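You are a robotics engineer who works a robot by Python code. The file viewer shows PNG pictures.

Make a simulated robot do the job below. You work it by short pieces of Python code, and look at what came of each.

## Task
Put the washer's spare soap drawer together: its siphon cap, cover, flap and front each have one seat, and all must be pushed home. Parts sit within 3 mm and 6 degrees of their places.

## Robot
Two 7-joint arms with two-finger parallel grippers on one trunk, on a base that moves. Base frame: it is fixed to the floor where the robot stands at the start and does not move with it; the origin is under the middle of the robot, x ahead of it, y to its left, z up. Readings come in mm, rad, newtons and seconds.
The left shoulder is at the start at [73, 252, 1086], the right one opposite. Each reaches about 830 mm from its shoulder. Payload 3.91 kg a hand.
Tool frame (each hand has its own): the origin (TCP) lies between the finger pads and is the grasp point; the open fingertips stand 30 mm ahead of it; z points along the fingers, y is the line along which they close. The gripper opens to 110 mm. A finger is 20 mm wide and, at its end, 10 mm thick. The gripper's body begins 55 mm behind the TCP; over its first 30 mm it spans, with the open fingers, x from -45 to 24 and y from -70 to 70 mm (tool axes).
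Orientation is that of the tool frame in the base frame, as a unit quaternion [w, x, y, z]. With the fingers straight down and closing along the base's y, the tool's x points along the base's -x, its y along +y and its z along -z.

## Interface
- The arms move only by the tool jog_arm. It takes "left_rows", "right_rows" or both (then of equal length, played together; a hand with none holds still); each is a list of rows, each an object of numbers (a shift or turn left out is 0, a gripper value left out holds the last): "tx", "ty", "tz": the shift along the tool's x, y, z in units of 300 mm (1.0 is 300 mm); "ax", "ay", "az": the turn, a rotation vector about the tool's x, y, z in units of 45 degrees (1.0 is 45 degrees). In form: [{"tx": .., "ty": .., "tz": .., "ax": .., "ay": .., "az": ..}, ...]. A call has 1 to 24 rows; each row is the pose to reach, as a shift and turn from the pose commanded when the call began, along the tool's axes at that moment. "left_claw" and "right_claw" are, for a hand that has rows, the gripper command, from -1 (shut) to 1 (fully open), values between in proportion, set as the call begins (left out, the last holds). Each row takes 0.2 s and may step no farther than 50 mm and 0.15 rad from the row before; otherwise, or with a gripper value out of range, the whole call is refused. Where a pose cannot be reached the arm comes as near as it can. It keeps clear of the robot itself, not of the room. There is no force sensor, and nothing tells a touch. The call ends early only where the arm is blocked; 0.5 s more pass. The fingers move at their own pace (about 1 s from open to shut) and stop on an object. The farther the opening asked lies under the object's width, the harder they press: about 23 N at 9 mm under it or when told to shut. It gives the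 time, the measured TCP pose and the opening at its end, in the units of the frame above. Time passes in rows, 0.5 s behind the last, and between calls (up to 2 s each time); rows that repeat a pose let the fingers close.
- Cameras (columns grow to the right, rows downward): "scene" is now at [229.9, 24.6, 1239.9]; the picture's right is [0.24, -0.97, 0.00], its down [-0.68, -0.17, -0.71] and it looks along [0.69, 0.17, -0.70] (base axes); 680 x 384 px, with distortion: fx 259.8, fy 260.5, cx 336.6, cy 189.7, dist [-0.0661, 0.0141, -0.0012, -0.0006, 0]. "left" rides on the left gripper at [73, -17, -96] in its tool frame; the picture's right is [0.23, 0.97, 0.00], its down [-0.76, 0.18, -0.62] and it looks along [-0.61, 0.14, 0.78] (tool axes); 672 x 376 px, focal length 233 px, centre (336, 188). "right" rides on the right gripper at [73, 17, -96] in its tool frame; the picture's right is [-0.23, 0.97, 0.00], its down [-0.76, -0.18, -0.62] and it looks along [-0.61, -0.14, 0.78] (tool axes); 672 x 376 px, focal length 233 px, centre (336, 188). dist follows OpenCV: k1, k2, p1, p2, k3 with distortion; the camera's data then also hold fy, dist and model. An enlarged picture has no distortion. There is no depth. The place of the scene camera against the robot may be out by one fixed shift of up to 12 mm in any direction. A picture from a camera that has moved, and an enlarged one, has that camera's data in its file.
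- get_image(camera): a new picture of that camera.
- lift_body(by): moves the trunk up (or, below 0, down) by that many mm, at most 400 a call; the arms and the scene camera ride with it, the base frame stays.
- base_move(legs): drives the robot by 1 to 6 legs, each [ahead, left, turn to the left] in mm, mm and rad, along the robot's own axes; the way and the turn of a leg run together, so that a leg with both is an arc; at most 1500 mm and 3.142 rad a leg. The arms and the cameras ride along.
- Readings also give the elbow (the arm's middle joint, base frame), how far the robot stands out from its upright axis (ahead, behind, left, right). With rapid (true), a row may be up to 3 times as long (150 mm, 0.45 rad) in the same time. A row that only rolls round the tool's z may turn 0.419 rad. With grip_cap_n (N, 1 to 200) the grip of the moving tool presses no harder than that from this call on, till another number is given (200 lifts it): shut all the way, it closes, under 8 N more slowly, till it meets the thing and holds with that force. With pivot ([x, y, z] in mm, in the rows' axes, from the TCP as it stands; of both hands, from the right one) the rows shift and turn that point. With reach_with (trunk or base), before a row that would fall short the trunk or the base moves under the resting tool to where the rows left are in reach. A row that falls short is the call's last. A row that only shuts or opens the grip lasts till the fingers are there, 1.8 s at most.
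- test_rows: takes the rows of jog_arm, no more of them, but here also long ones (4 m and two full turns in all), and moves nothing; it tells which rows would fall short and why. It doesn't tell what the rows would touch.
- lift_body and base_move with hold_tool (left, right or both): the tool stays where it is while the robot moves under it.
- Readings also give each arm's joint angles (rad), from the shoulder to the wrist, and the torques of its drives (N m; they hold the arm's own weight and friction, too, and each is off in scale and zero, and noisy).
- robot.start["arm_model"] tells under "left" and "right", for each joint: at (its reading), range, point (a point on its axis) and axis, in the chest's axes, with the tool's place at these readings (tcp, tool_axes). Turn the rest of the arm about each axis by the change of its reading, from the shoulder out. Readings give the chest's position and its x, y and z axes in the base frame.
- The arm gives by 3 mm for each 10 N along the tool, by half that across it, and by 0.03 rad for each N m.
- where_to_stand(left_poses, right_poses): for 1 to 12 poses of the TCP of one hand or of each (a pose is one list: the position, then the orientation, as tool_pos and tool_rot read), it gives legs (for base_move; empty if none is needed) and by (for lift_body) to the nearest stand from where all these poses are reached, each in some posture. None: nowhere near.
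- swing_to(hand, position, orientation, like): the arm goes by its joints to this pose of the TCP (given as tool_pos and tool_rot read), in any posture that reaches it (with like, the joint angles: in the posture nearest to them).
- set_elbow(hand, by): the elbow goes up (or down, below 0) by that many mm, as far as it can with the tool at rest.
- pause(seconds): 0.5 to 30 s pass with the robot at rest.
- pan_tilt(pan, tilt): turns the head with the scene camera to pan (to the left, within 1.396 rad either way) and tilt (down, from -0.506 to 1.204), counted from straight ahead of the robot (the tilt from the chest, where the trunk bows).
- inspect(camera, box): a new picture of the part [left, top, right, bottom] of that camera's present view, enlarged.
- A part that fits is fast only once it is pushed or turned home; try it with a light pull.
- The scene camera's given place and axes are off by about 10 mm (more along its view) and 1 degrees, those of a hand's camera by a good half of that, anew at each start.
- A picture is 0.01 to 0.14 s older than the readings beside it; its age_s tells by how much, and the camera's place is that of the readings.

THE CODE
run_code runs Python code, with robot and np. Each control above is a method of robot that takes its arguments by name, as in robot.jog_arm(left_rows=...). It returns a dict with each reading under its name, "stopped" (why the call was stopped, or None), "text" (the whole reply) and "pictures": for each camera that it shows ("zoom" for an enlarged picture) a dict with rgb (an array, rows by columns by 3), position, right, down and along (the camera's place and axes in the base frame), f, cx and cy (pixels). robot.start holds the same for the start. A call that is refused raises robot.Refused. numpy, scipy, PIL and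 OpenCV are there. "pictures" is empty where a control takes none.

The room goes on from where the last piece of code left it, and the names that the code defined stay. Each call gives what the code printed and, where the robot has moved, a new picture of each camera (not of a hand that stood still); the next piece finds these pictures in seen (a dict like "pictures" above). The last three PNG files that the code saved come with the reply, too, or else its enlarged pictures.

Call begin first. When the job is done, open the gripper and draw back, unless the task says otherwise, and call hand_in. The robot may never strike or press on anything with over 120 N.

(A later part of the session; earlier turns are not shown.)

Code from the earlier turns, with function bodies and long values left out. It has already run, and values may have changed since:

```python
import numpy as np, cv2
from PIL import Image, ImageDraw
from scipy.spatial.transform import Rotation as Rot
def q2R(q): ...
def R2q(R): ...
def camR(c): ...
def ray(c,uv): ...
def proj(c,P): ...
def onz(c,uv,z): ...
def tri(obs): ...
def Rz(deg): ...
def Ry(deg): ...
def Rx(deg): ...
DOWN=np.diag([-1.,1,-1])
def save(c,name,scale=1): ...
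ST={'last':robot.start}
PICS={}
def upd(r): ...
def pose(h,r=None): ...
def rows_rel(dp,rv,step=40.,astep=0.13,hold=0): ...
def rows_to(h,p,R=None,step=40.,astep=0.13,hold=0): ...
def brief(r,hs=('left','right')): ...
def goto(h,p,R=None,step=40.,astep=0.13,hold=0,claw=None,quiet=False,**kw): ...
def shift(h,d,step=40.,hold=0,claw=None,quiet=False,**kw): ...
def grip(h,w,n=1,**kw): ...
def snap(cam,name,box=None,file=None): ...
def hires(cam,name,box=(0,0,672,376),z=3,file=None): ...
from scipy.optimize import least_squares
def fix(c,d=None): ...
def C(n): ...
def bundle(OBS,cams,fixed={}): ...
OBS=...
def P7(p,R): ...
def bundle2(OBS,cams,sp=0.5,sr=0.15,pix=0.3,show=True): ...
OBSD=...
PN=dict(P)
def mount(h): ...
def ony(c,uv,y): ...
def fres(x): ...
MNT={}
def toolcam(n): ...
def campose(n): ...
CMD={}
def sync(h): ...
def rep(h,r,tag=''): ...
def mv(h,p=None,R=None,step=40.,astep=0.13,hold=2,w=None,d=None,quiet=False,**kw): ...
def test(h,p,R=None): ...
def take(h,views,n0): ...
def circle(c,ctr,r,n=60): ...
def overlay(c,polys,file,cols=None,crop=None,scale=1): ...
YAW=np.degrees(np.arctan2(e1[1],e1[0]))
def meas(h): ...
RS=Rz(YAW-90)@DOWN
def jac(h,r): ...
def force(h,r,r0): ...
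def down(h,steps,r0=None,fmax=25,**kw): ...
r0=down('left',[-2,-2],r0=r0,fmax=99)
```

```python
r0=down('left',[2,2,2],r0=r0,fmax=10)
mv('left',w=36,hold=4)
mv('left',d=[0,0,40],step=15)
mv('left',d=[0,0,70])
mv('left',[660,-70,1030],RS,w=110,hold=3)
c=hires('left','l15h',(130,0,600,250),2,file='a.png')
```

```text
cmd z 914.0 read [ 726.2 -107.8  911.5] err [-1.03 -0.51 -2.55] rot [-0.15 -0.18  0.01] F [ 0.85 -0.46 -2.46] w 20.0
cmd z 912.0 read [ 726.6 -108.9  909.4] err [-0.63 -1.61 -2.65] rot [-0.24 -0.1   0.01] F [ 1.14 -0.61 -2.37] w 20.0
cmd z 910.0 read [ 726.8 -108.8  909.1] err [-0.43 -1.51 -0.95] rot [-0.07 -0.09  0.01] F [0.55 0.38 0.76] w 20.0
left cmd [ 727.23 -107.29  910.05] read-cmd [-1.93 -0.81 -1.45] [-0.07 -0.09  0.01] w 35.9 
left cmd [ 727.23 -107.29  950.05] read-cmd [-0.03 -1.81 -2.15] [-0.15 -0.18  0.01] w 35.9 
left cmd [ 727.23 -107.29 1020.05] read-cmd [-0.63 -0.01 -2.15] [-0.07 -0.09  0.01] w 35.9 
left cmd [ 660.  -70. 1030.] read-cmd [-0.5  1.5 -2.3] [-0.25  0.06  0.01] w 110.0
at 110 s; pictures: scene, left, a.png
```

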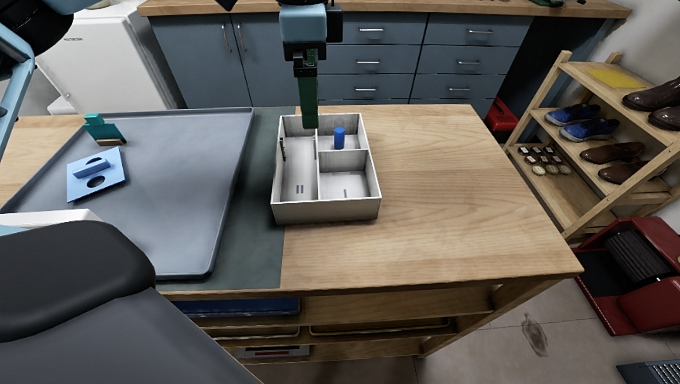

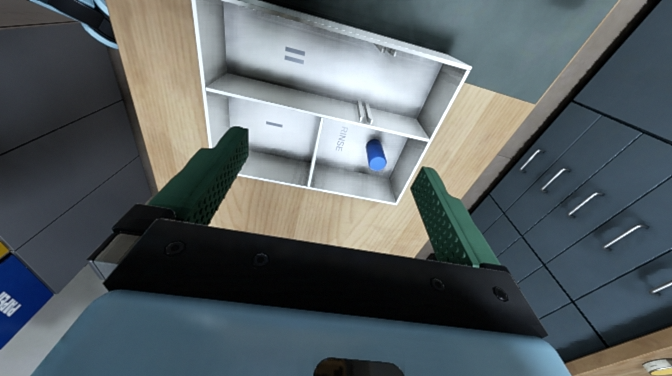

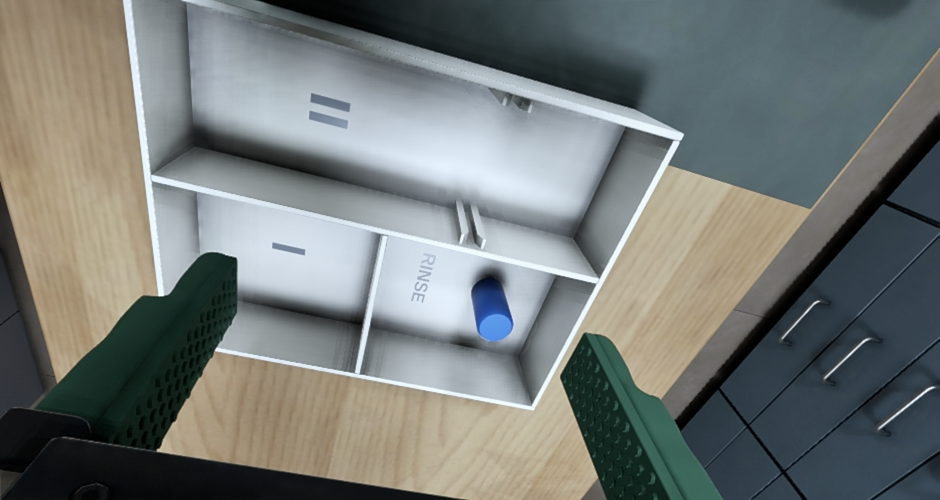

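```python
RC=Rz(40.55-90)@DOWN
mv('left',[597,335,1030],RC)
take('left',[([597,335,975],RC,(230,30,450,210),4),([597,335,985],Rz(40.55)@DOWN,(230,30,450,210),4)],16)
```

```text
left cmd [ 597.  335. 1030.] read-cmd [-0.7  0.1 -1.8] [-0.01  0.26 -0.09] w 110.0 
left cmd [597. 335. 975.] read-cmd [-2.6 -1.5  0.8] [ 0.1   0.21 -0.09] w 110.0 
  pic-cmd [-3.45 -1.81 -0.6 ]
left cmd [597. 335. 985.] read-cmd [-0.7 -2.2 -2.5] [-0.12  0.32  0.2 ] w 110.0 
  pic-cmd [-2.17 -0.69 -1.91]
at 118 s; pictures: scene, left, v0.png, v1.png
```

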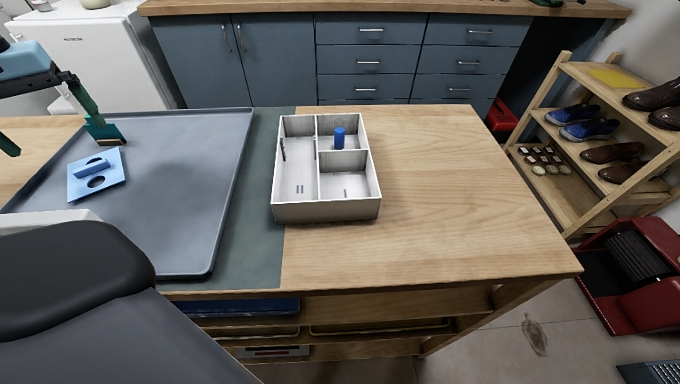

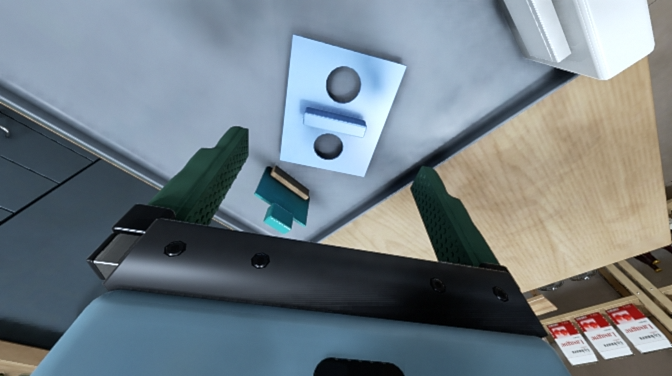

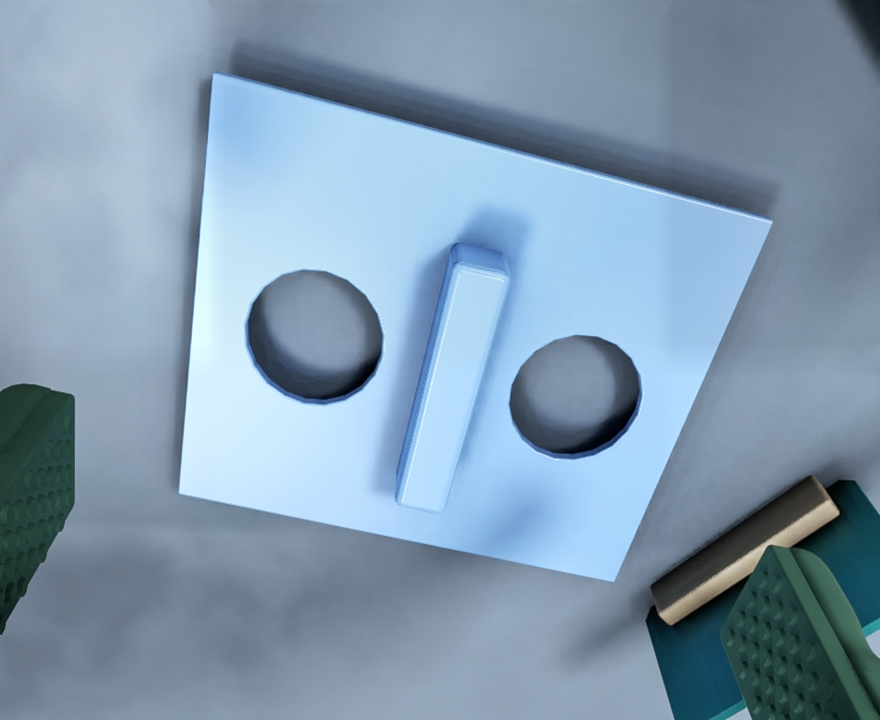

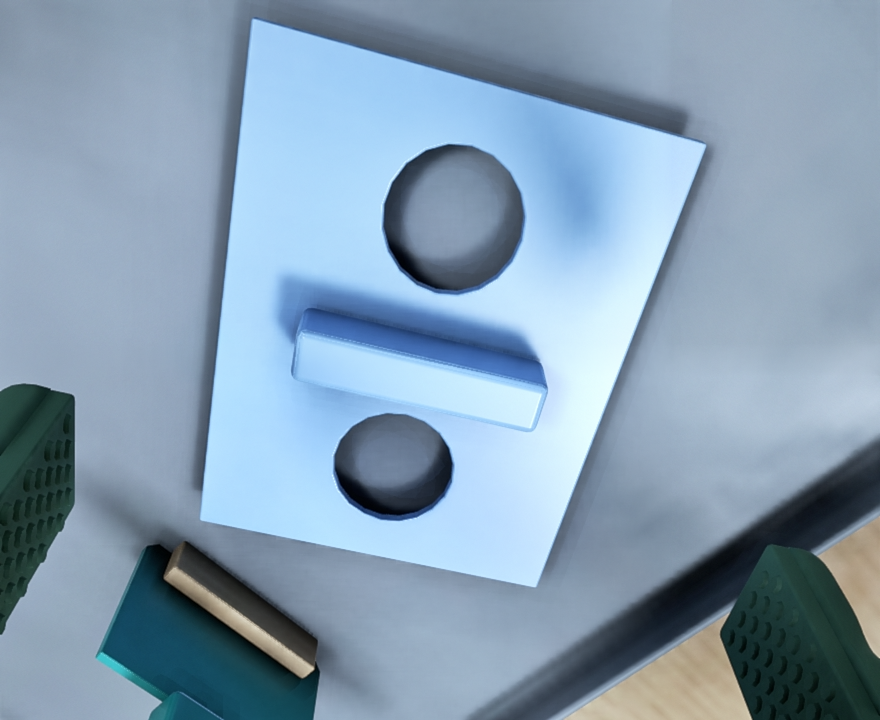

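```python
a,b=C('l16h'),C('l17h')
K={}
for k,u1,u2 in [('A',(179,493),(252,19)),('B',(213,74),(707,145)),('C',(772,222),(537,587)),('D',(613,581),(201,520)),
 ('h-+',(453,260),(548,387)),('h++',(510,274),(534,433)),('h+-',(444,513),(291,379)),('h--',(396,504),(298,331)),('h1',(314.5,336),(453.5,218)),('h2',(575.5,396),(393,466))]:
    K[k],e=tri([(a,u1),(b,u2)]); print(k,K[k],e)
ctr=sum(K[k] for k in 'ABCD')/4; u=K['C']-K['B']+K['D']-K['A']; v_=K['B']-K['A']+K['C']-K['D']
print(np.linalg.norm(u)/2,np.linalg.norm(v_)/2,np.degrees(np.arctan2(u[1],u[0])),np.degrees(np.arctan2(v_[1],v_[0]))-90)
u[2]=0;u/=np.linalg.norm(u); v=np.cross([0,0,1],u)
print(ctr)
for k in K: print(k,np.array([(K[k]-ctr)@u,(K[k]-ctr)@v,K[k][2]-ctr[2]]))
covP=ctr.copy(); covYaw=np.degrees(np.arctan2(u[1],u[0]))
```

```text
A [584.51 264.75 873.42] [0.51, 0.51]
B [525.4  333.94 874.38] [0.62, 0.62]
C [609.98 406.24 874.82] [0.54, 0.54]
D [669.27 337.55 873.94] [0.4, 0.4]
h-+ [575.27 352.81 888.53] [0.26, 0.26]
h++ [583.61 360.19 888.91] [0.41, 0.41]
h+- [619.84 318.73 887.92] [0.5, 0.5]
h-- [611.39 311.46 888.37] [0.41, 0.41]
h1 [574.58 316.14 871.35] [0.61, 0.61]
h2 [620.45 355.35 871.51] [0.48, 0.48]
111.49918457852853 90.87735844901596 40.5942886246154 40.653483794525016
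[597.29 335.62 874.14]
A [-55.82 -45.5   -0.72]
B [-55.68  45.5    0.24]
C [55.59 45.37  0.68]
D [ 55.91 -45.37  -0.2 ]
h-+ [-5.54 27.38 14.39]
h++ [ 5.6  27.56 14.77]
h+- [  6.14 -27.5   13.78]
h-- [ -5.01 -27.53  14.23]
h1 [-29.92  -0.02  -2.79]
h2 [30.43 -0.1  -2.63]
at 118 s; pictures: none, as the robot has not moved
```

```python
RC=Rz(covYaw-90)@DOWN
mv('left',[covP[0]+2,covP[1]+1.5,985],RC,w=30)
mv('left',d=[0,0,-60],step=20)
p,R=meas('left'); print('meas',p, np.degrees(Rot.from_matrix(R@RC.T).as_rotvec()))
c=hires('left','cov1',(210,60,470,230),3,file='a.png')
```

```text
left cmd [599.29 337.12 985.  ] read-cmd [-1.49 -1.22 -1.8 ] [0.1  0.21 0.12] w 29.7 
left cmd [599.29 337.12 925.  ] read-cmd [ 0.01 -2.32 -3.  ] [0.1  0.21 0.12] w 29.7 
meas [598.69 334.65 922.04] [0.04 0.22 0.16]
at 122 s; pictures: scene, left, a.png
```

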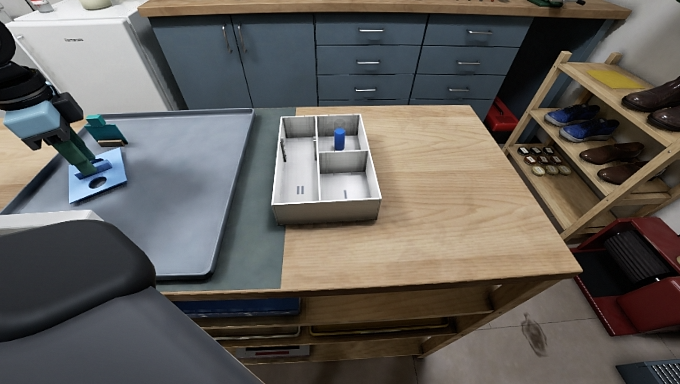

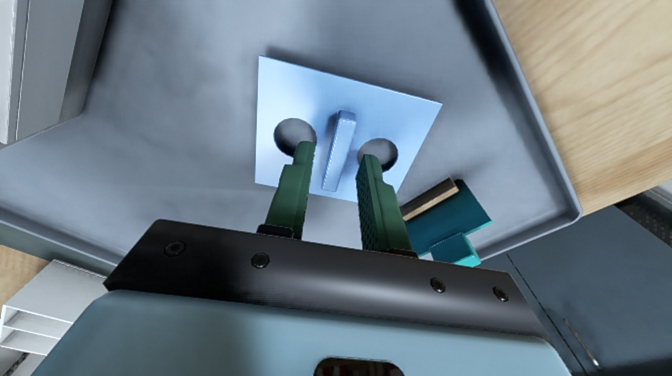

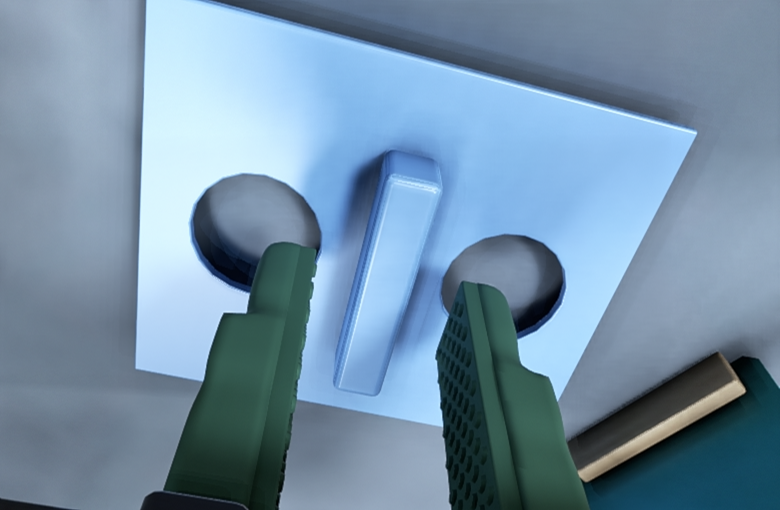

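```python
def fitpose(c,pairs,p0,R0,dof=4,zprior=None,verbose=True):
    X=np.array([a for a,b in pairs],float); U=np.array([b for a,b in pairs],float)
    def un(x):
        rv=np.array([x[4],x[5],x[3]]) if dof==6 else np.array([0,0,x[3]])
        return np.array(p0,float)+x[:3], R0@Rot.from_rotvec(np.radians(rv)).as_matrix()
    def res(x):
        p,R=un(x); e=(proj(c,X@R.T+p)-U).ravel()
        if zprior is not None: e=np.append(e,(p[2]-zprior[0])/zprior[1])
        return e
    s=least_squares(res,np.zeros(dof)); p,R=un(s.x)
    if verbose: print('fit',p,'rot',s.x[3:],'res px',np.round(res(s.x),1))
    return p,R
# cover frame: origin top centre, x=u (length), y=v, z up.  tool: y=u, x=+v, z down
Rcov_t=np.array([[0,1,0],[1,0,0],[0,0,-1.]])
cv_=dict(A=(-55.7,-45.4,0),B=(-55.7,45.4,0),C=(55.7,45.4,0),D=(55.7,-45.4,0))
tc=toolcam('cov1')
pc,Rc=fitpose(tc,[(cv_['C'],(697,130)),(cv_['A'],(135,369)),(cv_['B'],((259-210)*3,(55.5-60)*3)),((-5.5,-27.5,14.3),(333,388)),((5.5,-27.5,14.3),(380,397))],[0,0,48],Rcov_t)
R0=CMD['left'][1]
mv('left',d=R0@np.array([pc[0],pc[1],0]))
r0=down('left',[5,5,2,2,1,1],fmax=2)
c=hires('left','cov2',(210,50,480,230),3,file='a.png')
```

```text
fit [ 1.23  0.75 47.84] rot [-0.21] res px [ 1.7  0.9  1.  -0.1 -1.   0.8  0.5 -0.7 -2.1 -1.3]
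left cmd [599.06 338.54 925.  ] read-cmd [-1.36 -0.54 -3.6 ] [0.1  0.21 0.12] w 29.7 
cmd z 920.0 read [597.9 337.  917.5] err [-1.16 -1.54 -2.5 ] rot [0.1  0.21 0.12] F [-0. -0. -0.] w 29.7
cmd z 915.0 read [598.6 336.1 912.6] err [-0.46 -2.44 -2.4 ] rot [0.1  0.21 0.12] F [-0.28  0.07  1.31] w 29.7
cmd z 913.0 read [598.1 336.9 910.7] err [-0.96 -1.64 -2.3 ] rot [0.1  0.21 0.12] F [-0.28  0.06  1.39] w 29.7
cmd z 911.0 read [598.6 337.4 909.5] err [-0.46 -1.14 -1.5 ] rot [0.1  0.21 0.12] F [-0.45  0.31  1.22] w 29.7
cmd z 910.0 read [597.9 337.2 908.5] err [-1.16 -1.34 -1.5 ] rot [0.1  0.21 0.12] F [-0.3  -0.03  1.15] w 29.7
cmd z 909.0 read [598.  337.  906.6] err [-1.06 -1.54 -2.4 ] rot [0.1  0.21 0.12] F [ 0.09 -0.03  0.73] w 29.7
at 126 s; pictures: scene, left, a.png
```

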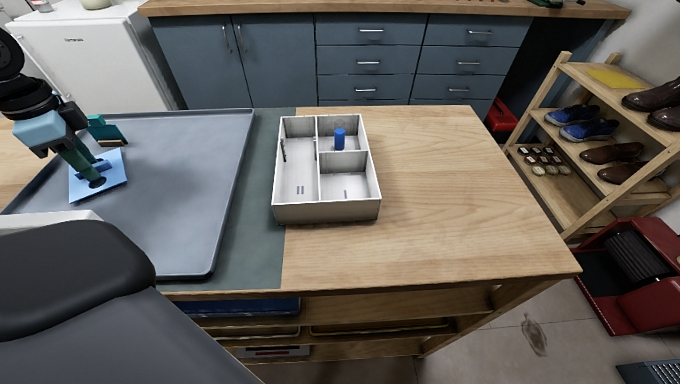

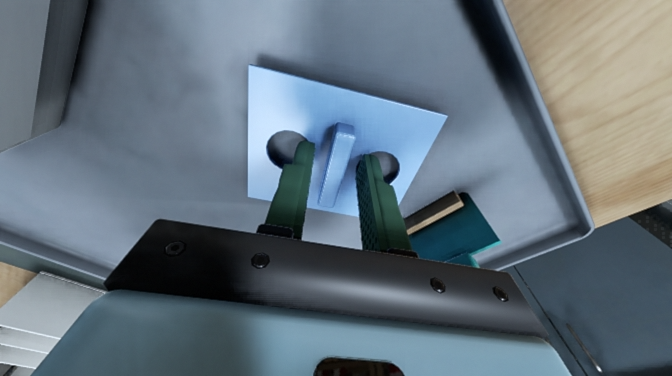

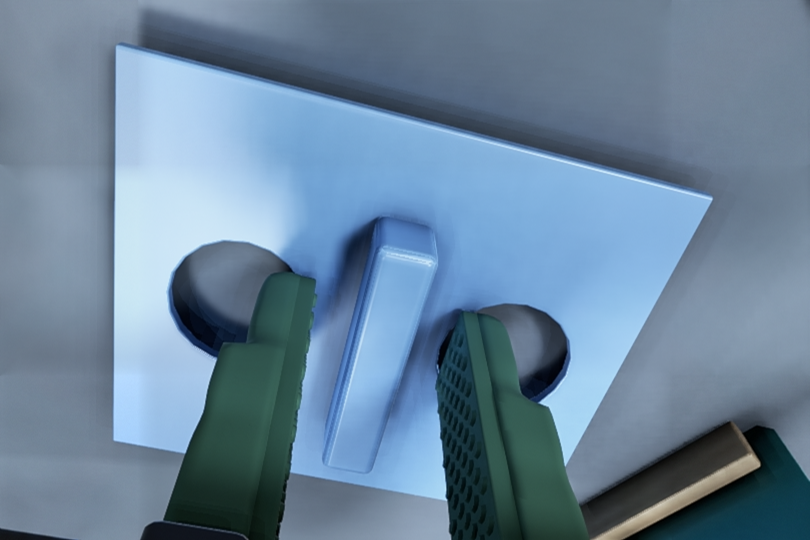

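```python
tc=toolcam('cov2')
pc,Rc=fitpose(tc,[(cv_['C'],(713,198)),(cv_['A'],(113,440)),(cv_['B'],(116,45))],[0,0,32],Rcov_t)
R0=CMD['left'][1]
mv('left',d=R0@np.array([pc[0],pc[1],max(0,min(1.0,pc[2]-32))]))
mv('left',w=0,hold=6)
mv('left',d=[0,0,20],step=10)
mv('left',d=[0,0,100],step=35)
c=hires('left','cov3',(210,50,480,230),3,file='a.png')
snap('scene','s12',[20,60,140,180],'b.png');
```

```text
fit [-1.05 -0.57 33.35] rot [-0.42] res px [ 0.   0.3  0.4 -0.2 -0.3 -0.1]
left cmd [599.31 337.38 908.  ] read-cmd [-0.81 -0.98 -1.9 ] [0.1  0.21 0.12] w 29.7 
left cmd [599.31 337.38 908.  ] read-cmd [-0.81 -0.98 -1.9 ] [0.1  0.21 0.12] w 11.2 
left cmd [599.31 337.38 928.  ] read-cmd [-1.01 -0.48 -2.1 ] [-0.06  0.15  0.12] w 11.2 
left cmd [ 599.31  337.38 1028.  ] read-cmd [-2.21 -0.68 -1.  ] [-0.06  0.15  0.12] w 11.2
at 131 s; pictures: scene, left, a.png, b.png
```

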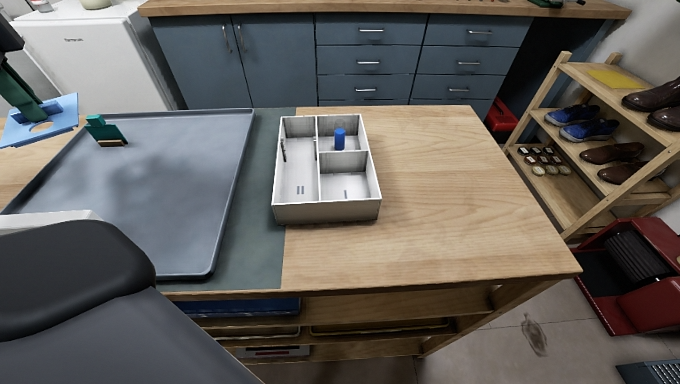

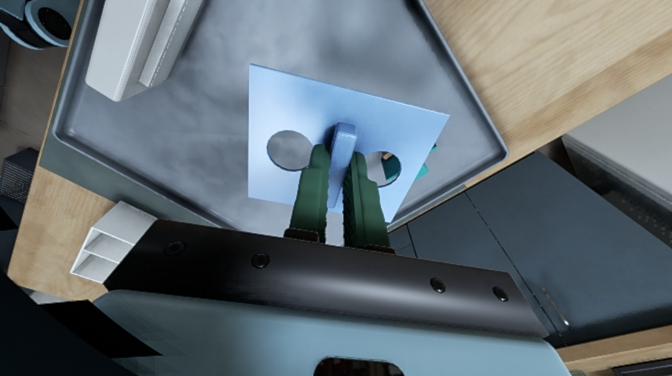

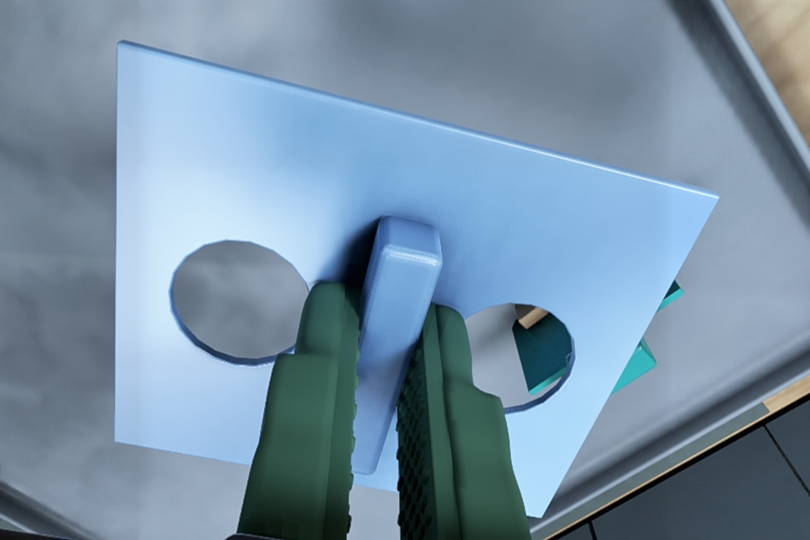

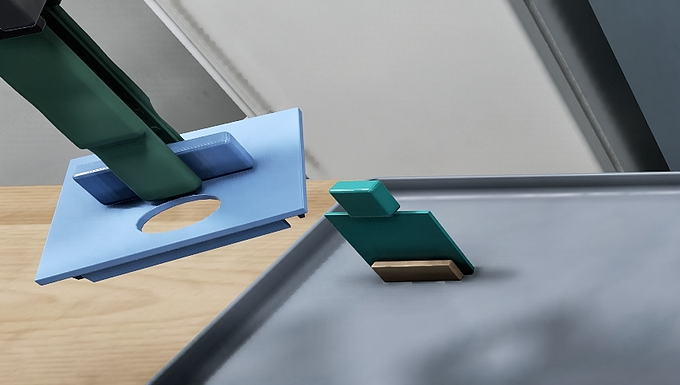

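```python
sync('right')
Rr=Rz(50)@Ry(-70)@DOWN
print(test('right',[450,-290,1050],Rr))
print(test('left',[590,-100,1130],RS))
print(ST['last']['right_joint angles'])
```

```text
True
left hand would fall short: row 1 (row 1: joint 1, 6 at its end (1 is at the shoulder); short by 375.0 mm and 0.454 rad; another posture of the arm reaches the last pose; with reach_with the robot looks for a place from which the rows are in reach)
False
[2.658, 0.942, -1.669, 1.761, -1.196, 1.834, -2.286]
at 131 s; pictures: scene
```

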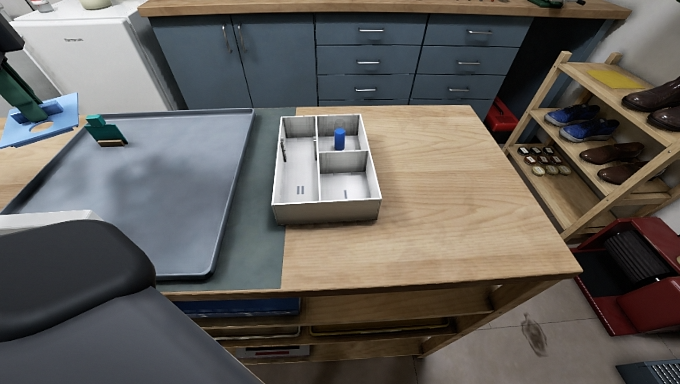

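```python
print(ST['last']['left_joint angles'])
print(test('left',[650,-60,1050],RS))
mv('left',[650,-60,1050],RS)
print(ST['last']['left_joint angles'])
Rt=Rx(-35)@RS
print(Rt[:,2],test('left',[650,-90,1060],Rt))
Rr=Rz(50)@Ry(-55)@DOWN
print(test('right',[500,-320,1010],Rr), np.array([500,-320,1010])+Rr@[73,17,-96], Rr@MNT['right'][1][:,2])
```

```text
[-0.998, 1.215, 2.026, 1.868, 1.716, -2.025, -0.412]
left hand would fall short: row 1 (row 1: joint 1, 6 at its end (1 is at the shoulder); short by 265.0 mm and 0.349 rad; another posture of the arm reaches the last pose; with reach_with the robot looks for a place from which the rows are in reach)
False
left cmd [ 650.  -60. 1050.] read-cmd [-36.2 258.4 -17. ] [-0.09  0.07 20.1 ] w 11.2 
[-1.0, 1.492, 2.056, 2.033, 1.813, -2.014, -0.14]
[ 0.   -0.57 -0.82] True
right hand would fall short: row 1 (row 1: joint 7 at its end (1 is at the shoulder); short by 19.0 mm and 0.122 rad; another posture of the arm reaches the last pose; with reach_with the robot looks for a place from which the rows are in reach)
False [ 409.52 -401.39 1005.27] [0.74 0.67 0.05]
at 132 s; pictures: scene, left
```

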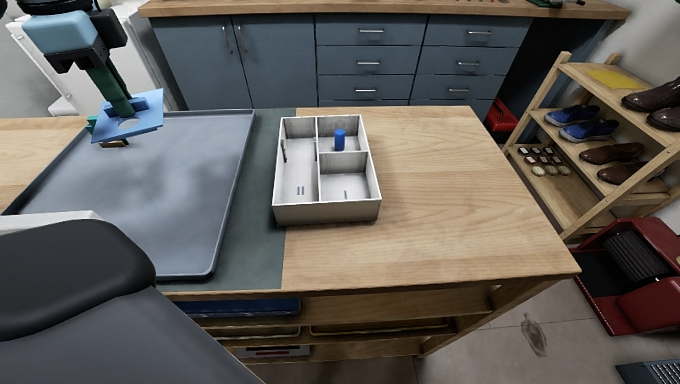

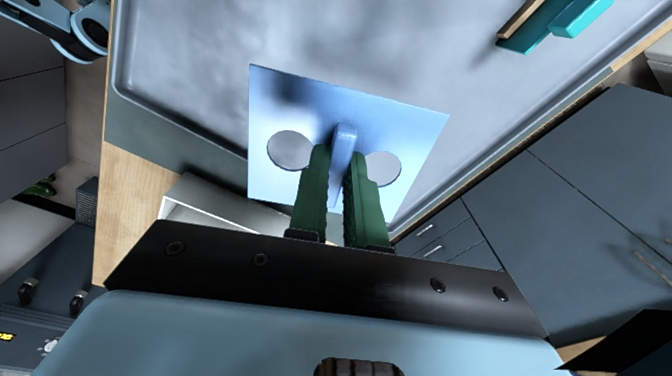

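```python
lib8=r'''
def mv(h,p=None,R=None,step=40.,astep=0.13,hold=2,w=None,d=None,quiet=False,**kw):
    p0,R0=CMD[h]
    if d is not None: p=p0+np.array(d,float)
    if p is None: p=p0
    if R is None: R=R0
    p=np.array(p,float)
    for k in range(6):
        p0,R0=CMD[h]
        rows=rows_rel(R0.T@(p-p0),Rot.from_matrix(R0.T@R).as_rotvec(),step,astep,0)
        more=len(rows)>24
        rows=(rows+[rows[-1]]*hold)[:24]
        a={h+'_rows':rows}
        if len(rows)-hold>1:
            t=robot.test_rows(**a)['text']
            if 'every row' not in t: raise RuntimeError('not moved: '+t)
        if w is not None: a[h+'_claw']=float(np.clip(w/55.-1,-1,1))
        r=upd(robot.jog_arm(**a,**kw))
        q=rows[-1]
        CMD[h]=(p0+R0@np.array([q['tx'],q['ty'],q['tz']])*300, R0@Rot.from_rotvec(np.array([q['ax'],q['ay'],q['az']])*np.pi/4).as_matrix())
        if r['stopped'] or 'short' in r['text'] or np.linalg.norm(pose(h,r)[0]-CMD[h][0])>30:
            rep(h,r); print(r['text']); sync(h); raise RuntimeError('stopped')
        if not more: break
    if not quiet: rep(h,r)
    return r
'''
open('lib8.py','w').write(lib8); exec(lib8)
print(ST['last']['text'][-700:])
print(ST['last']['left_elbow'])
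r=upd(robot.set_elbow(hand='left',by=150)); print(r['text'])
sync('left'); print(CMD['left'][0])
```

```text
ts end (1 is at the shoulder); short by 7.0 mm and 0.017 rad)
right_tool_pos: [380.0, -574.3, 1078.2]
right_tool_rot: [0.0, 0.235, 0.972, 0.001]
right_grip_width: 109.8
right_joint angles: [2.655, 0.944, -1.67, 1.765, -1.197, 1.829, -2.286]
right_joint torques: [14.69, -3.4, 7.54, -2.17, 0.28, -0.05, 0.09]
right_elbow: [97.9, -660.2, 1176.6]
left joints allow a turn about the tool's z of: [2.793, -3.142]
trunk travel left (down, up): [-329.0, 185.0]
robot x, y, heading: [88.1, -89.4, -0.476]
stands out: [533.0, 310.0, 650.0, 574.0]
chest position: [142.3, -115.8, 1079.7]
chest axes: [[0.757, -0.3875, -0.5261], [0.4556, 0.8902, -0.0001], [0.4684, -0.2396, 0.8504]]
head pan, tilt: [0.55, 0.85]
[423.1, 398.7, 1083.7]
time_s: 132.8
left_tool_pos: [614.0, 198.5, 1032.8]
left_tool_rot: [-0.001, 0.502, 0.865, -0.002]
left_grip_width: 11.2
left_joint angles: [-1.002, 1.492, 2.056, 2.033, 1.813, -2.012, -0.141]
left_joint torques: [4.21, -0.47, 7.44, -1.16, 0.01, 0.0, -0.06]
left_elbow: [423.1, 398.7, 1083.7]
left hand out of reach, approached as far as the arm can: row 1
right_tool_pos: [380.1, -574.5, 1078.2]
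right_tool_rot: [0.0, 0.235, 0.972, 0.001]
right_grip_width: 109.8
right_joint angles: [2.655, 0.944, -1.67, 1.765, -1.197, 1.829, -2.286]
right_joint torques: [14.47, -3.31, 7.49, -2.32, 0.22, -0.01, 0.12]
right_elbow: [97.9, -660.2, 1176.6]
trunk travel left (down, up): [-334.0, 181.0]
robot x, y, heading: [88.1, -89.4, -0.476]
stands out: [533.0, 310.0, 650.0, 574.0]
chest position: [142.5, -116.0, 1079.7]
chest axes: [[0.7569, -0.3875, -0.5263], [0.4557, 0.8901, 0.0], [0.4685, -0.2398, 0.8503]]
head pan, tilt: [0.55, 0.85]
[ 613.76  198.44 1032.72]
at 133 s; pictures: scene
```

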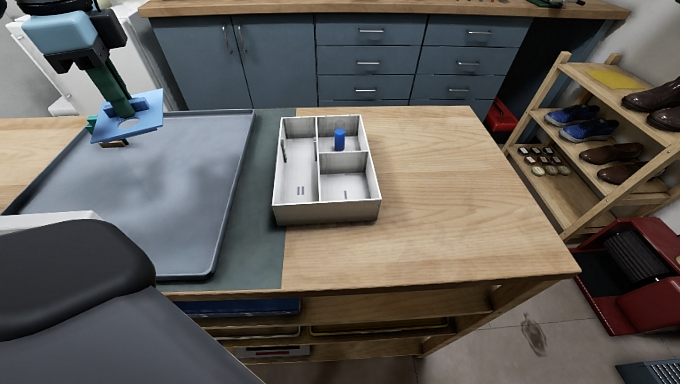

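```python
r=mv('left',d=[10,0,-25])
print(r['left_joint angles'],r['left_elbow'])
r=upd(robot.set_elbow(hand='left',by=120)); print(r['text'][:400])
sync('left'); print(CMD['left'][0])
```

```text
left cmd [ 623.76  198.44 1007.72] read-cmd [ 0.74  1.56 -0.52] [-0.03 -0.03  0.02] w 11.2 
[-1.028, 1.475, 1.991, 2.035, 1.768, -1.932, -0.173] [421.0, 402.0, 1082.0]
time_s: 134.6
left_tool_pos: [624.5, 200.1, 1006.9]
left_tool_rot: [0.0, 0.502, 0.865, -0.001]
left_grip_width: 11.2
left_joint angles: [-1.054, 1.471, 1.998, 2.039, 1.765, -1.918, -0.175]
left_joint torques: [4.86, -1.21, 8.08, -0.85, 0.11, -0.09, -0.03]
left_elbow: [417.4, 401.9, 1088.5]
left hand out of reach, approached as far as the arm can: row 1
right_tool_pos: [380.2, -574.4, 1077.8]
right
[ 623.93  198.96 1007.07]
at 135 s; pictures: scene, left
```

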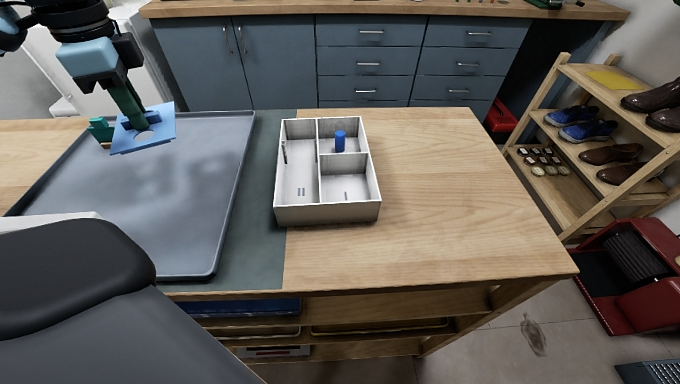

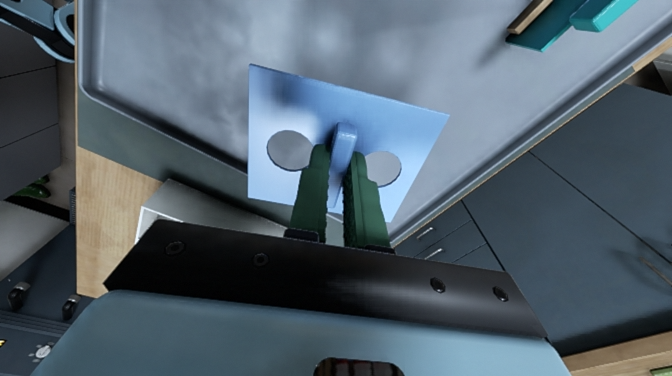

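```python
lib9=r'''
def fk(h,q,r=None):
    r=r or ST['last']
    m=robot.start['arm_model'][h]; q=np.array(q)-np.array(m['at'])
    pts=np.array(m['point'],float); ax=np.array(m['axis'],float); tcp=np.array(m['tcp'],float); T=np.array(m['tool_axes'],float).T
    for i in range(7):
        Rm=Rot.from_rotvec(ax[i]/np.linalg.norm(ax[i])*q[i]).as_matrix()
        pts[i+1:]=(pts[i+1:]-pts[i])@Rm.T+pts[i]; ax[i+1:]=ax[i+1:]@Rm.T; tcp=Rm@(tcp-pts[i])+pts[i]; T=Rm@T
    Cx=np.array(r['chest axes']).T; o=np.array(r['chest position'])
    return Cx@tcp+o, Cx@T, pts@Cx.T+o
def ik(h,p,R,q0,wq=2.0):
    rg=np.array(robot.start['arm_model'][h]['range']); q0=np.clip(q0,rg[:,0]+.02,rg[:,1]-.02)
    def res(q):
        pp,RR,_=fk(h,q); return np.concatenate([pp-p,200*Rot.from_matrix(RR@R.T).as_rotvec(),wq*(q-q0)])
    s=least_squares(res,q0,bounds=(rg[:,0]+.01,rg[:,1]-.01)); return s.x,np.linalg.norm(res(s.x)[:6])
'''
open('lib9.py','w').write(lib9); exec(lib9)
qn=np.array(ST['last']['left_joint angles']); print(fk('left',qn)[0],pose('left')[0], np.degrees(Rot.from_matrix(fk('left',qn)[1]@pose('left')[1].T).as_rotvec()))
qg,e=ik('left',np.array([650,20,1060]),RS,np.array([-0.25,2.25,1.0,1.8,2.05,-1.6,-0.3])); print(qg,e)
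for t in np.linspace(0,1,9):
    p,R,pts=fk('left',qn+(qg-qn)*t); print(round(t,2),p,R[:,2],pts[3])
```

```text
[ 624.36  198.83 1005.13] [ 624.5  200.1 1006.9] [-0.13  0.13 -0.05]
[-0.13  2.07  0.99  1.88  2.02 -1.68 -0.21] 0.006183091646244151
0.0 [ 624.36  198.83 1005.13] [-0. -0. -1.] [ 418.64  400.91 1084.97]
0.12 [ 632.42  166.89 1002.24] [-0.02 -0.05 -1.  ] [ 440.92  388.98 1082.93]
0.25 [ 638.36  135.81 1003.42] [-0.04 -0.08 -1.  ] [ 461.83  375.42 1086.69]
0.38 [ 642.32  106.78 1007.89] [-0.06 -0.1  -0.99] [ 480.39  360.87 1096.01]
0.5 [ 644.7   80.8 1014.9] [-0.06 -0.1  -0.99] [ 495.74  345.91 1110.44]
0.62 [ 646.06   58.62 1023.86] [-0.06 -0.09 -0.99] [ 507.1   331.11 1129.35]
0.75 [ 647.03   40.84 1034.39] [-0.05 -0.06 -1.  ] [ 513.84  316.95 1151.97]
0.88 [ 648.19   27.87 1046.39] [-0.03 -0.03 -1.  ] [ 515.46  303.84 1177.39]
1.0 [ 650.   20. 1060.] [-0.  0. -1.] [ 511.66  292.1  1204.61]
at 135 s; pictures: none, as the robot has not moved
```

```python
r=upd(robot.swing_to(hand='left',position=[650,20,1060],orientation=R2q(RS),like=[float(x) for x in qg]))
print(r['text'][:420]); sync('left'); print(CMD['left'][0])
Rt=Rx(-35)@RS
print(test('left',[650,-90,1060],Rt))
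for yaw in [30,40]:
  for pit in [-55,-70]:
    Rr=Rz(yaw)@Ry(pit)@DOWN
    print(yaw,pit,test('right',[480,-310,1010],Rr), np.array([480,-310,1010])+Rr@[73,17,-96], Rr@MNT['right'][1][:,2])
```

```text
time_s: 137.3
left_tool_pos: [649.5, 18.6, 1061.5]
left_tool_rot: [0.001, 0.645, 0.764, 0.003]
left_grip_width: 11.2
left_joint angles: [-0.129, 2.073, 0.997, 1.885, 2.012, -1.674, -0.211]
left_joint torques: [8.37, 10.12, 7.84, -2.53, -0.08, 0.05, -0.1]
left_elbow: [514.3, 288.1, 1206.8]
right_tool_pos: [380.1, -574.6, 1078.4]
right_tool_rot: [0.0, 0.235, 0.972, 0.001]
right_grip_width: 109.8
right_joint angles: [2.
[ 649.05   17.91 1060.47]
True
30 -55 True [ 367.14 -355.53 1005.27] [0.93 0.37 0.05]
30 -70 True [ 371.75 -352.87  974.24] [0.89 0.35 0.3 ]
40 -55 True [ 376.76 -374.44 1005.27] [0.85 0.53 0.05]
40 -70 True [ 380.84 -371.01  974.24] [0.81 0.5  0.3 ]
at 137 s; pictures: scene, left
```

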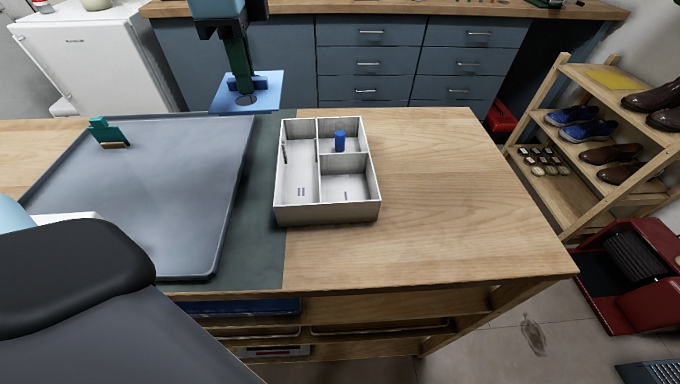

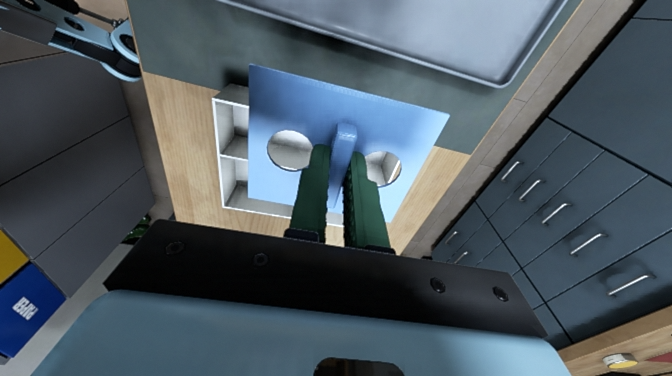

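```python
Rr=Rz(40)@Ry(-55)@DOWN
mv('right',[480,-310,1010],Rr)
Rt=Rot.from_rotvec(np.radians([-32,18,0])).as_matrix()@RS
mv('left',[640,-110,1060],Rt)
c=snap('right','_t'); p,R=pose('left'); uv=proj(C('_t'),p+R@[0,0,35])[0]; print(uv)
c=hires('right','covU',(int(uv[0]-56),int(uv[1]-45),int(uv[0]+56),int(uv[1]+45)),6,file='a.png')
print(ST['last']['left_joint angles'])
```

```text
right cmd [ 480. -310. 1010.] read-cmd [ 1.7 -1.1  3. ] [-0.12 -0.03 -0.01] w 109.8 
left cmd [ 640. -110. 1060.] read-cmd [1.2 1.8 0.4] [-0.25  0.16 -0.16] w 11.2 
[393.34 188.29]
[-0.389, 2.147, 1.127, 1.726, 2.456, -1.257, -0.342]
at 142 s; pictures: scene, right, left, a.png
```

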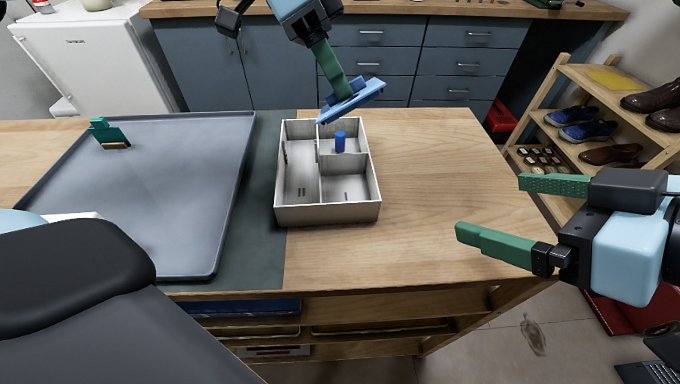

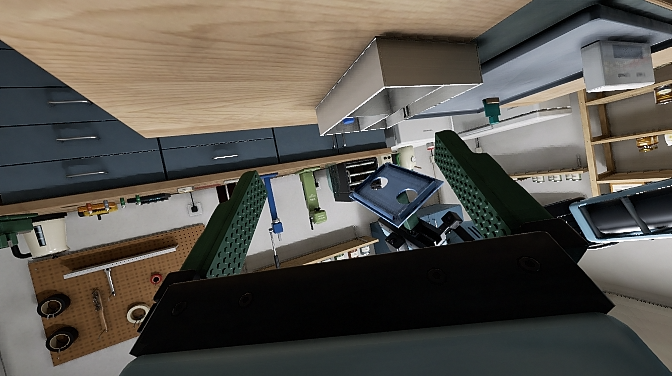

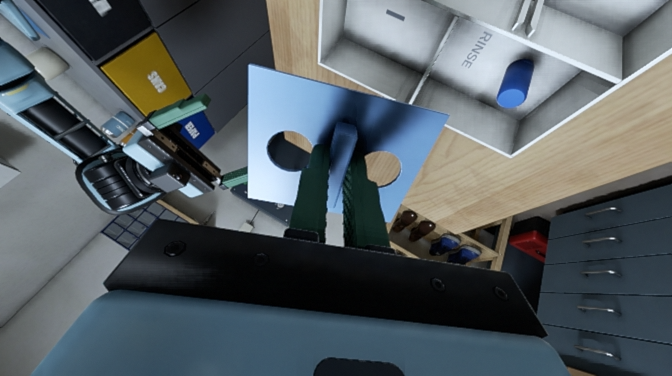

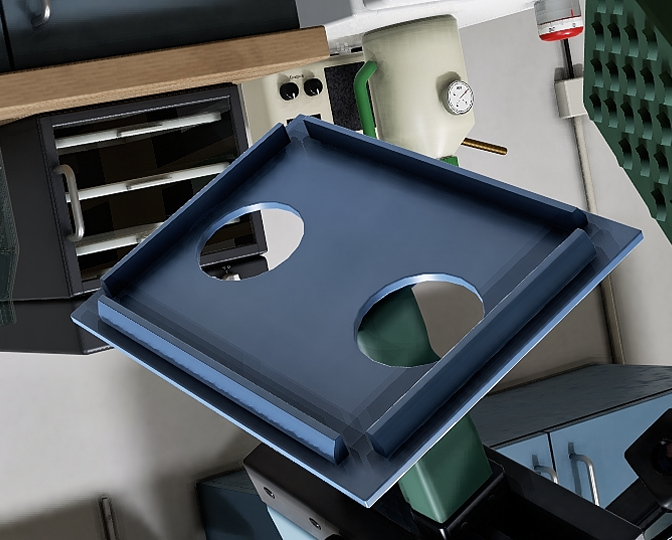

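```python
lib10=r'''
from scipy.ndimage import map_coordinates, gaussian_filter
def dsegs(D):
    L,W,t,d0,c0=D   # each segment: a, b, outward normal sign is irrelevant; n points from the rim strip to outside it
    S=[((0,0),(L,0),(0,-1)),((0,W),(L,W),(0,1)),((0,0),(0,W),(-1,0)),((L,0),(L,W),(1,0)),
       ((t,t),(c0,t),(0,1)),((c0+t,t),(L-t,t),(0,1)),((t,W-t),(L-t,W-t),(0,-1)),
       ((t,t),(t,d0),(1,0)),((t,d0+t),(t,W-t),(1,0)),((L-t,t),(L-t,d0),(-1,0)),((L-t,d0+t),(L-t,W-t),(-1,0)),
       ((t,d0),(c0,d0),(0,-1)),((c0+t,d0),(L-t,d0),(0,-1)),((t,d0+t),(L-t,d0+t),(0,1)),
       ((c0,t),(c0,d0),(-1,0)),((c0+t,t),(c0+t,d0),(1,0))]
    return S
def dpts(D,N=14):
    X=[];Nn=[];T=[];I=[]
    for i,(a,b,n) in enumerate(dsegs(D)):
        a=np.array(a+(0,),float);b=np.array(b+(0,),float)
        for s in np.linspace(0.06,0.94,N):
            X.append(a+(b-a)*s);Nn.append(n+(0,));T.append((b-a)/np.linalg.norm(b-a));I.append(i)
    return np.array(X),np.array(Nn,float),np.array(T),np.array(I)
def edge_meas(c,D,p,R,rng_mm=1.5,thr=12):
    if '_g' not in c:
        im=c['rgb'].astype(np.float32); c['_g']=gaussian_filter(im.mean(2),0.8)
    g=c['_g']; im=c['rgb'].astype(float); H,W=g.shape
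    X,Nn,T,I=dpts(D); Xw=X@R.T+p
    u=proj(c,Xw); tt=proj(c,Xw+T@R.T)-u; nn=proj(c,Xw+Nn@R.T)-u
    tt/=np.linalg.norm(tt,axis=1)[:,None]; n=np.stack([-tt[:,1],tt[:,0]],1); sc=(nn*n).sum(1); n*=np.sign(sc)[:,None]; sc=np.abs(sc)
    out=[]
    for k in range(len(X)):
        if not(8<u[k,0]<W-8 and 8<u[k,1]<H-8): continue
        s=np.arange(-rng_mm*sc[k]-1,rng_mm*sc[k]+1,0.25)
        prof=np.mean([map_coordinates(g,[u[k,1]-.5+s*n[k,1]+o*tt[k,1],u[k,0]-.5+s*n[k,0]+o*tt[k,0]],order=1,mode='nearest') for o in (-3,-1.5,0,1.5,3)],0)
        gr=-np.gradient(prof,0.25); j=np.argmax(gr)
        if j<2 or j>len(s)-3: continue
        q=u[k]+s[j]*n[k]; qi=q-n[k]*sc[k]*1.1
        col=im[int(np.clip(qi[1],0,H-1)),int(np.clip(qi[0],0,W-1))]
        if col.min()<130 or col.max()-col.min()>32: continue
        if gr[j]*2.5<thr: continue
        out.append((k,q,n[k],sc[k],gr[j]))
    return out
def fit_drawer(c,D,p,R,dof=6,rngs=(3,1.5,1.0,0.8),tiltsd=0.4,zprior=None,verbose=True,file=None):
    X=dpts(D)[0]; R00=R.copy()
    ctr=np.array([D[0]/2,D[1]/2,0])
    for rg in rngs:
        M=edge_meas(c,D,p,R,rg); k=[m[0] for m in M]; q=np.array([m[1] for m in M]); n=np.array([m[2] for m in M]); sc=np.array([m[3] for m in M])
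        def un(x):
            R2=R@Rot.from_rotvec(np.radians(x[3:])).as_matrix(); return p+x[:3]+R@ctr-R2@ctr,R2
        def res(x):
            p2,R2=un(x); e=((proj(c,X[k]@R2.T+p2)-q)*n).sum(1)/sc/0.25
            tl=np.degrees(Rot.from_matrix(R00.T@R2).as_rotvec())[:2]/tiltsd
            return np.concatenate([e,tl*3]+([[3*((p2+R2@ctr)[2]-zprior[0])/zprior[1]]] if zprior else []))
        s=least_squares(res,np.zeros(6),loss='cauchy',f_scale=1.5); p,R=un(s.x); e=res(s.x)[:len(k)]*0.25
    if verbose: print('drawer fit: n',len(k),'med|e|',round(float(np.median(np.abs(e))),2),'p',p,'rot vs start',np.degrees(Rot.from_matrix(R00.T@R).as_rotvec()))
    if file: overlay(c,[proj(c,np.array([a+(0,),b+(0,)],float)@R.T+p) for a,b,_ in dsegs(D)],file)
    return p,R,M
'''
open('lib10.py','w').write(lib10); exec(lib10)
DD=np.array([217.3,157.6,2.5,88.3,105.9])
FITS={}
for n in ['l7h','l8h','l9h','l10h','l11h','l12h','l15h','r4h','r5h','r6h','r7h','r8h','r9h']:
    c=C(n); src=OBSD.get(n,OBS.get(n))
    mod=dict(FR=(0,0,0),FL=(0,DD[1],0),BR=(DD[0],0,0),BL=(DD[0],DD[1],0),I=(54.2,45.4,-50.5),tube=(178.2,45.3,-18))
    p0=PN['FR'].copy(); R0=Rz(YAW)
    if src: p0,R0=fitpose(c,[(mod[k],src[k]) for k in src if k in mod],p0,R0,verbose=False)
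    print(n,end=' '); FITS[n]=(c,)+fit_drawer(c,DD,p0,R0,rngs=(1.5,1.0,0.8) if src else (3,2,1.5,1,0.8))
ns=list(FITS)
def resall(x):
    D=x[:5].copy(); X=dpts(D)[0]; out=[(D[0]-217.3)/0.05]
    for i,n in enumerate(ns):
        c,p,R,M=FITS[n]; y=x[5+6*i:11+6*i]; R2=R@Rot.from_rotvec(np.radians(y[3:])).as_matrix()
        k=[m[0] for m in M]; q=np.array([m[1] for m in M]); nn=np.array([m[2] for m in M]); sc=np.array([m[3] for m in M])
        out+=list(((proj(c,X[k]@R2.T+p+y[:3])-q)*nn).sum(1)/sc/0.25)+list(y[3:5]/0.1)
    return np.array(out)
s_=least_squares(resall,np.concatenate([DD,np.zeros(6*len(ns))]),loss='cauchy',f_scale=1.5); print(s_.x[:5])
```

```text
l7h drawer fit: n 203 med|e| 0.18 p [ 556.66 -182.63  914.94] rot vs start [ 0.05 -0.07 -0.11]
l8h drawer fit: n 208 med|e| 0.18 p [ 556.31 -183.43  915.19] rot vs start [-0.33  0.15 -0.02]
l9h drawer fit: n 212 med|e| 0.13 p [ 555.38 -182.54  915.08] rot vs start [ 0.41 -0.05  0.01]
l10h drawer fit: n 122 med|e| 0.19 p [ 555.81 -183.39  916.25] rot vs start [ 0.14 -0.12 -0.15]
l11h drawer fit: n 116 med|e| 0.19 p [ 555.86 -182.48  915.08] rot vs start [-0.04  0.04  0.01]
l12h drawer fit: n 173 med|e| 0.19 p [ 555.78 -182.52  915.02] rot vs start [-0.01 -0.02  0.02]
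l15h drawer fit: n 200 med|e| 0.18 p [ 556.7  -182.85  914.03] rot vs start [-0.12 -0.09  0.01]
r4h drawer fit: n 176 med|e| 0.17 p [ 555.91 -183.72  912.7 ] rot vs start [-0.11 -0.04 -0.  ]
r5h drawer fit: n 136 med|e| 0.14 p [ 556.16 -184.16  912.13] rot vs start [ 0.01  0.01 -0.13]
r6h drawer fit: n 160 med|e| 0.19 p [ 555.29 -183.76  913.17] rot vs start [ 0.17 -0.12  0.05]
r7h drawer fit: n 210 med|e| 0.19 p [ 555.86 -183.51  912.54] rot vs start [-0.08 -0.   -0.13]
r8h drawer fit: n 188 med|e| 0.14 p [ 555.06 -184.44  914.22] rot vs start [ 0.08  0.23 -0.03]
r9h drawer fit: n 215 med|e| 0.15 p [ 555.51 -184.    912.02] rot vs start [ 0.13 -0.03  0.08]
[217.3  158.     2.74  88.05 105.68]
at 142 s; pictures: none, as the robot has not moved
```

```python
DD=s_.x[:5].copy()
DP=np.array([556.3,-182.8,914.7]); DR=Rz(YAW)
seat=DP+DR@[161.5,45.4,0]
mv('left',[seat[0]-20,seat[1],1040],RS)
mv('left',[seat[0],seat[1],977],RS,step=25)
c=hires('left','cov4',(30,0,520,240),3)
p,R=campose('cov4'); tc=toolcam('cov4')
pd,Rd,M=fit_drawer(tc,DD,R.T@(DP-p),R.T@DR,file='a.png')
print('world',p+R@pd)
snap('scene','s13',[300,100,380,170],'b.png');
```

```text
left cmd [ 687.91 -110.99 1040.  ] read-cmd [0.39 2.69 1.9 ] [-0.09  0.07  0.01] w 11.2 
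left cmd [ 707.91 -110.99  977.  ] read-cmd [-0.51  1.09 -0.4 ] [-0.09  0.07 -0.15] w 11.2 
drawer fit: n 92 med|e| 0.09 p [ -46.8  -159.07   62.59] rot vs start [-0.14 -0.05  0.07]
world [ 557.46 -183.28  914.01]
at 144 s; pictures: scene, left, a.png, b.png
```

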